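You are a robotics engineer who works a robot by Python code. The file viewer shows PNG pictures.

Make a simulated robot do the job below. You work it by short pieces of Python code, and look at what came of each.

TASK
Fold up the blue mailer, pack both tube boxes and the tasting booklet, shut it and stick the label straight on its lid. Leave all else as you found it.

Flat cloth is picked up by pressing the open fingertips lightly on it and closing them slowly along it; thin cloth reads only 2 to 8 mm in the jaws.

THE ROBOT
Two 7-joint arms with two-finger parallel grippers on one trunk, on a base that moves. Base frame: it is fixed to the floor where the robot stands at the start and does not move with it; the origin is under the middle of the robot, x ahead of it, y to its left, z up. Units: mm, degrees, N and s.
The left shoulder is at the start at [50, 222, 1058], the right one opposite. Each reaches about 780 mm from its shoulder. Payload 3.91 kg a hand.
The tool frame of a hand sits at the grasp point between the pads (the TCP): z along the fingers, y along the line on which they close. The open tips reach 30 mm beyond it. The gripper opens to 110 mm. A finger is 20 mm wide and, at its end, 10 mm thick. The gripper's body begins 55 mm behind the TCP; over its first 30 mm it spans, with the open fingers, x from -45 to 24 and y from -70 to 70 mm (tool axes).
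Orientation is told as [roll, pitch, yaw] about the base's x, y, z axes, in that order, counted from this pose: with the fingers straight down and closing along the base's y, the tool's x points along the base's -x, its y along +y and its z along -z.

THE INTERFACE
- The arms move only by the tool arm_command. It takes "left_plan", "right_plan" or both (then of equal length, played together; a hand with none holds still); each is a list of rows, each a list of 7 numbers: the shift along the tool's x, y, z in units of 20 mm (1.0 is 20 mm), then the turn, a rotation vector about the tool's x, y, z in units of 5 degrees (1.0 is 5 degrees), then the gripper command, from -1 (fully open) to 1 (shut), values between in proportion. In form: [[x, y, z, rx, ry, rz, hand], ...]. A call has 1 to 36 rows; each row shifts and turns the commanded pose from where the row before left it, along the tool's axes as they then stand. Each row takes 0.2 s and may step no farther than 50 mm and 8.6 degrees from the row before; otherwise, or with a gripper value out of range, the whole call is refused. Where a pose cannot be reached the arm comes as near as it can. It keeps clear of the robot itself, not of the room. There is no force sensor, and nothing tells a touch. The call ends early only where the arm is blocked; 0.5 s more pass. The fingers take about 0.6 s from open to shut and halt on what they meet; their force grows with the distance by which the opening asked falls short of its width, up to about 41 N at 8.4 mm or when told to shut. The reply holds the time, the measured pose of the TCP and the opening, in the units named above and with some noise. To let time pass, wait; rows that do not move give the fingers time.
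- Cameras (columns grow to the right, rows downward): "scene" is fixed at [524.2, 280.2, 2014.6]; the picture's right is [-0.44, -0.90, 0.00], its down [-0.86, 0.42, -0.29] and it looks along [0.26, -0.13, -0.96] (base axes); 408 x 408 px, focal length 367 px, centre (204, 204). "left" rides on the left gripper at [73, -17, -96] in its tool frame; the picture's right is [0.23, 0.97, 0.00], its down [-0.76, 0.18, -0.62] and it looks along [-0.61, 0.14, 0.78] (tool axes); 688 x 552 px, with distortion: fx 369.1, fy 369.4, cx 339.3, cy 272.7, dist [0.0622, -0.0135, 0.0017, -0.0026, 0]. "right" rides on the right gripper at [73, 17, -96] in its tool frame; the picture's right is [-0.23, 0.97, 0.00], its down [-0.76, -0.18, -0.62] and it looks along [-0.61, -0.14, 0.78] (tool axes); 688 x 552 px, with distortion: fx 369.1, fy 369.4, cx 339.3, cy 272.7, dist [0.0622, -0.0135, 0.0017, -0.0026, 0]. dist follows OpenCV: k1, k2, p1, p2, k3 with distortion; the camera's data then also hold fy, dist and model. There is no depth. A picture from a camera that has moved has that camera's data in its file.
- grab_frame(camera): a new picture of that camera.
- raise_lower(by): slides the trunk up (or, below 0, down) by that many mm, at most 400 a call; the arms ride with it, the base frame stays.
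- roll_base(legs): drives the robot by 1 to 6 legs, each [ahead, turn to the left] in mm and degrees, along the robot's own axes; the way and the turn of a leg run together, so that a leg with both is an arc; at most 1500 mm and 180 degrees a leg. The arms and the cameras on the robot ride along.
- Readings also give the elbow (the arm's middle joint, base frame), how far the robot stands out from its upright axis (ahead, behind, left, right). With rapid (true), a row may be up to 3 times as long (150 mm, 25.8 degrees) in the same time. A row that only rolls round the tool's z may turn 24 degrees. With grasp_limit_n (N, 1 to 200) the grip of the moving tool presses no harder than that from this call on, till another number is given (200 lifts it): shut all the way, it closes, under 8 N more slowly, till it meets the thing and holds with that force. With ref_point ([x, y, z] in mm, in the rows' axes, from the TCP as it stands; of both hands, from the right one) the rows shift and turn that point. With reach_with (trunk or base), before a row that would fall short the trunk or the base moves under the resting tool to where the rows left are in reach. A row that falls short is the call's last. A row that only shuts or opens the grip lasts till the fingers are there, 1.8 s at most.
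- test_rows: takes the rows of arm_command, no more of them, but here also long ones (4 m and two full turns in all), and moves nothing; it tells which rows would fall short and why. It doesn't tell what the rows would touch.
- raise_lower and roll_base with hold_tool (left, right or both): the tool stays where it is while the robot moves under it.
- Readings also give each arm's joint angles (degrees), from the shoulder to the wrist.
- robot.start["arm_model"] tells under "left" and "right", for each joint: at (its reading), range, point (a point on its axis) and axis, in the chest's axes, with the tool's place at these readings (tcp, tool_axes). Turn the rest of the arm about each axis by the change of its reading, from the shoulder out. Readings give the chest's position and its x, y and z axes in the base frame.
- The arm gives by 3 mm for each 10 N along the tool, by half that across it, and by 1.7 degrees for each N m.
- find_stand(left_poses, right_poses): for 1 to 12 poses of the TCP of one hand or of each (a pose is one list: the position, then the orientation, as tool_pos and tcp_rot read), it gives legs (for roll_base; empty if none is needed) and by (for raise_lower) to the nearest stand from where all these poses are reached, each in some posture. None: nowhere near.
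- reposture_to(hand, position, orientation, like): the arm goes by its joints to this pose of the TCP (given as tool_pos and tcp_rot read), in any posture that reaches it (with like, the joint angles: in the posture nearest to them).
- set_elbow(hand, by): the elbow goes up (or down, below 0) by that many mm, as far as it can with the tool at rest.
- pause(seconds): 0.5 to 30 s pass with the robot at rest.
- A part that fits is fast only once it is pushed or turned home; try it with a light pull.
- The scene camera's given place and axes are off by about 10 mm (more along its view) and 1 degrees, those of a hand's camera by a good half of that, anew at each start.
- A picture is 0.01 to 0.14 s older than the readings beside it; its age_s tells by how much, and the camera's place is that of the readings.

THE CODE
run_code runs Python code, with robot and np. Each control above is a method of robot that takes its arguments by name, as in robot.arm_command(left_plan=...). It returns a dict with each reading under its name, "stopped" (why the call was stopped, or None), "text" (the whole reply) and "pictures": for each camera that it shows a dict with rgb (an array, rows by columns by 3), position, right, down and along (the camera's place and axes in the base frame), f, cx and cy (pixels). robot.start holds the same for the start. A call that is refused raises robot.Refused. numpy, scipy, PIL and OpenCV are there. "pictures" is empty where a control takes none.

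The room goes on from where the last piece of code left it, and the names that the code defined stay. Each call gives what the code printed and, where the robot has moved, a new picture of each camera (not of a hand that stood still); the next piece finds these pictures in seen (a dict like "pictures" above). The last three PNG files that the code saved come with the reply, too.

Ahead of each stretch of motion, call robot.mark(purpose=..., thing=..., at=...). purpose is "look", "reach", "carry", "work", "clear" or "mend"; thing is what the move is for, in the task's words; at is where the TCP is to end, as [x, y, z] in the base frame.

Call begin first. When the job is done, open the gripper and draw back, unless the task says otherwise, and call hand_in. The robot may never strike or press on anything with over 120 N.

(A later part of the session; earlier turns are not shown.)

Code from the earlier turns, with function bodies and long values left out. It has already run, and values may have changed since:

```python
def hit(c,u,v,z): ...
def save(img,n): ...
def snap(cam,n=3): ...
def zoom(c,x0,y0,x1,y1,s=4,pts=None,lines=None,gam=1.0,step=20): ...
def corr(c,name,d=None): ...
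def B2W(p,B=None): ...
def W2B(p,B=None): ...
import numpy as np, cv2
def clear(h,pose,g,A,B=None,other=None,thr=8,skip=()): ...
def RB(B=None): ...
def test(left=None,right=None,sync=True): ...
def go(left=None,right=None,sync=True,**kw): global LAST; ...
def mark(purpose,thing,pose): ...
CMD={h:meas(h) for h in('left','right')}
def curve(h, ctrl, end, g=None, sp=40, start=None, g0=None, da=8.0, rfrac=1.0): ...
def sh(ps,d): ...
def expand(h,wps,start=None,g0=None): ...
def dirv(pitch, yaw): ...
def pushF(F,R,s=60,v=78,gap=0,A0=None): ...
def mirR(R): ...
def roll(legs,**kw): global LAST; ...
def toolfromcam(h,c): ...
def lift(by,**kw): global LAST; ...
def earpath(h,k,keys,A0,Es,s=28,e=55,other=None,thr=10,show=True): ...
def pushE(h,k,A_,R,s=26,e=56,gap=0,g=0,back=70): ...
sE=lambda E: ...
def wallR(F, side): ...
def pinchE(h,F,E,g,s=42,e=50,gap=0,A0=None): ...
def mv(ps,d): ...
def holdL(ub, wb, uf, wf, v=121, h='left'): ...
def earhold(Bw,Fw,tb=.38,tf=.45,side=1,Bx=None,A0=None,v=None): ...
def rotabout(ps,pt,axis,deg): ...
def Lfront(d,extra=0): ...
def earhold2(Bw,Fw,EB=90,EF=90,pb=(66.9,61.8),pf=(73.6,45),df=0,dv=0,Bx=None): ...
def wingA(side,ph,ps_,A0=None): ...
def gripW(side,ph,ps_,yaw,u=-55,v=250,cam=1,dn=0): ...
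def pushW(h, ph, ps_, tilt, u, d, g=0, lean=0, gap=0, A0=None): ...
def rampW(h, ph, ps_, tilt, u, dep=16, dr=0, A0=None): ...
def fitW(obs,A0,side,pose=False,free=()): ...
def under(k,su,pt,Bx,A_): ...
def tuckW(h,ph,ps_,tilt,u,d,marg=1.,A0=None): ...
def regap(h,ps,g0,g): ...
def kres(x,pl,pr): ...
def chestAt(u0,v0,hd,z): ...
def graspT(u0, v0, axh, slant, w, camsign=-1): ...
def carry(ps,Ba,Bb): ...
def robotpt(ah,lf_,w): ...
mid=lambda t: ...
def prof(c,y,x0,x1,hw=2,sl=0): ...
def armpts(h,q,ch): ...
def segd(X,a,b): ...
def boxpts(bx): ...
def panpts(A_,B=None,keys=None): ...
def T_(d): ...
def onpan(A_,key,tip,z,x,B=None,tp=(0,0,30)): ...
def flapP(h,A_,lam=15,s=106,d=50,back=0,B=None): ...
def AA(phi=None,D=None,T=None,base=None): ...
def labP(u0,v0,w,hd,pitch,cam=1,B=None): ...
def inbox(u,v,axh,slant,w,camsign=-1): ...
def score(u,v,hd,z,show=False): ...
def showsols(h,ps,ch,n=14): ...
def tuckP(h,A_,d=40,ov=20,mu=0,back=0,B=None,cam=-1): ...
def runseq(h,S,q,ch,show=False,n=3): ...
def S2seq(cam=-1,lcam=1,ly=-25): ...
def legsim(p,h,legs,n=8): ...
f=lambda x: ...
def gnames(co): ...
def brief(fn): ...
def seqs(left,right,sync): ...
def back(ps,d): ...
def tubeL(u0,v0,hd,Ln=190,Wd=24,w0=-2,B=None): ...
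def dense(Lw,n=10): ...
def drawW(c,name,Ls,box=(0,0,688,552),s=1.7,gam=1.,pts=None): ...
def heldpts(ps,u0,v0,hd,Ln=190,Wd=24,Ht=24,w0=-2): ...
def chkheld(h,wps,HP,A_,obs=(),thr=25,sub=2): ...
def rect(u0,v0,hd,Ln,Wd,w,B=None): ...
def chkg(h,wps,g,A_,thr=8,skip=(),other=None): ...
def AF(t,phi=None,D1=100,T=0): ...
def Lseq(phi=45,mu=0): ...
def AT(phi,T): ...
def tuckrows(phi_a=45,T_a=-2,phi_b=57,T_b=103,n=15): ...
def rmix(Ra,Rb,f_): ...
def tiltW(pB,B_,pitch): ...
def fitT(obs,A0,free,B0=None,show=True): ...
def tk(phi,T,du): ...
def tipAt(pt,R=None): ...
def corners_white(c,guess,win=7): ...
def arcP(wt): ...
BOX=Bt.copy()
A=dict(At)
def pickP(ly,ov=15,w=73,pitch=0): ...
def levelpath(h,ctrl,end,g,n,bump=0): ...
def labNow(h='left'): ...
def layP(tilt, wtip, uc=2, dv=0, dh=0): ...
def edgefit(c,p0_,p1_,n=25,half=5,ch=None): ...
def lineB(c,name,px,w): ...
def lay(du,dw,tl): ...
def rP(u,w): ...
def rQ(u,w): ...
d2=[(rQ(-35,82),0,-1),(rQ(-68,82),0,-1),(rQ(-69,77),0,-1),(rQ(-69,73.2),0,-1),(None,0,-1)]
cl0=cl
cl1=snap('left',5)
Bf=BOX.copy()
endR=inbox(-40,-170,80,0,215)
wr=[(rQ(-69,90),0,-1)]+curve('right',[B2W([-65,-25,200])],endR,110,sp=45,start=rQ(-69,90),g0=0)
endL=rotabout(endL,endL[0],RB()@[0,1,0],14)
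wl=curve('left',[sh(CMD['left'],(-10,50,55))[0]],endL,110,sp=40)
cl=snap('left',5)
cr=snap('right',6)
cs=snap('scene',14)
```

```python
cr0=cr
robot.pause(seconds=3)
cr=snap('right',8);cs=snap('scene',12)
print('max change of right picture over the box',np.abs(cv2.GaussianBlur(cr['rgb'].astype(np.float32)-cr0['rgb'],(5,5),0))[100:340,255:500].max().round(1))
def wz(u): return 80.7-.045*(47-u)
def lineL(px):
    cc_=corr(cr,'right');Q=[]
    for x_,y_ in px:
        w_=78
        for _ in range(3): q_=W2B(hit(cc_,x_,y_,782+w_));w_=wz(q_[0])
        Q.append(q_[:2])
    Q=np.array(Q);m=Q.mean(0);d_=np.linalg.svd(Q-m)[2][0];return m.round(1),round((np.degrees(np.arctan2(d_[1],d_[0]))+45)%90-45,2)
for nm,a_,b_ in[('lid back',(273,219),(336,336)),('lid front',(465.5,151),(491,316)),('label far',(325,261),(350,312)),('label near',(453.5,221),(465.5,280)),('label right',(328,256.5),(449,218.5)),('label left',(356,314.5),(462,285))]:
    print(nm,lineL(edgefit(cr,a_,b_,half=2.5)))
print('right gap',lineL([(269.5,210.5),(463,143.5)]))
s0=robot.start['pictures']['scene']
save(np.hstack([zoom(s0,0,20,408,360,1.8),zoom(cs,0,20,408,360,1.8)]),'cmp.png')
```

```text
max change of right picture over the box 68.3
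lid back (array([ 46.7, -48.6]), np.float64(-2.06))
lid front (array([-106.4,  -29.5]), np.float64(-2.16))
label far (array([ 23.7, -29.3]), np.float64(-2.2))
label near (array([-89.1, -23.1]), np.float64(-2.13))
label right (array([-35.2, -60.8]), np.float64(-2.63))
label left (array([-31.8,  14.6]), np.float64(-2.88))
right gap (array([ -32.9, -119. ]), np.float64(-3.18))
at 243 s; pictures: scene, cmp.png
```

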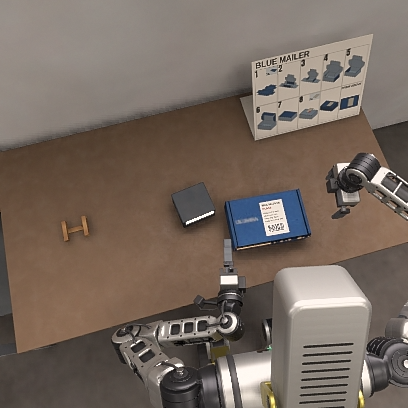

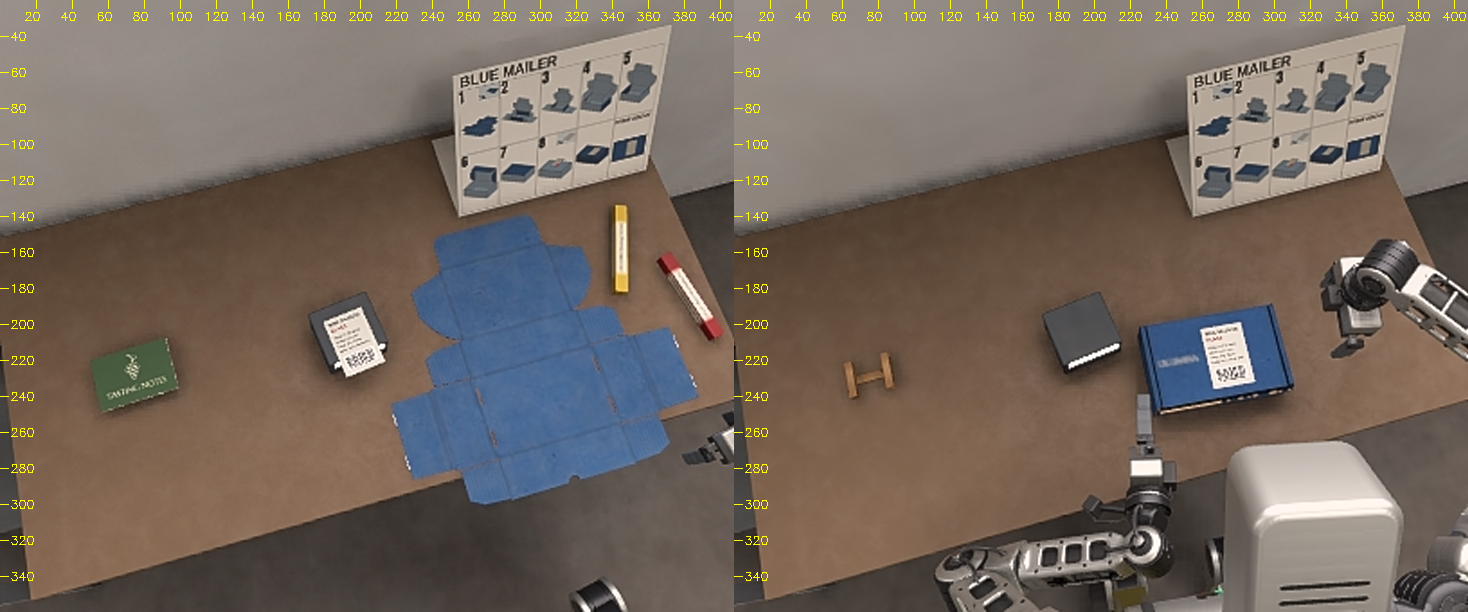

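```python
g0_,g1_=[cv2.cvtColor(c_['rgb'],cv2.COLOR_RGB2GRAY).astype(np.float32) for c_ in(cr0,cr)]
for nm,(x0_,y0_,x1_,y1_) in dict(label_near=(410,205,478,295),label_far=(312,245,390,322),front_corner=(425,90,490,160),back_corner=(250,150,310,225),card=(0,250,70,340),table_edge=(560,90,640,170)).items():
    M=np.eye(2,3,dtype=np.float32);_,M=cv2.findTransformECC(g0_[y0_:y1_,x0_:x1_],g1_[y0_:y1_,x0_:x1_],M,cv2.MOTION_TRANSLATION);print(nm,M[:,2].round(2))
```

```text
label_near [1.   0.55]
label_far [0.77 0.56]
front_corner [1.13 0.28]
back_corner [0.88 0.3 ]
card [0.75 0.32]
table_edge [1.2  1.07]
at 243 s; pictures: none, as the robot has not moved
```

Request:
hand_in()

```text
Handed in.
```

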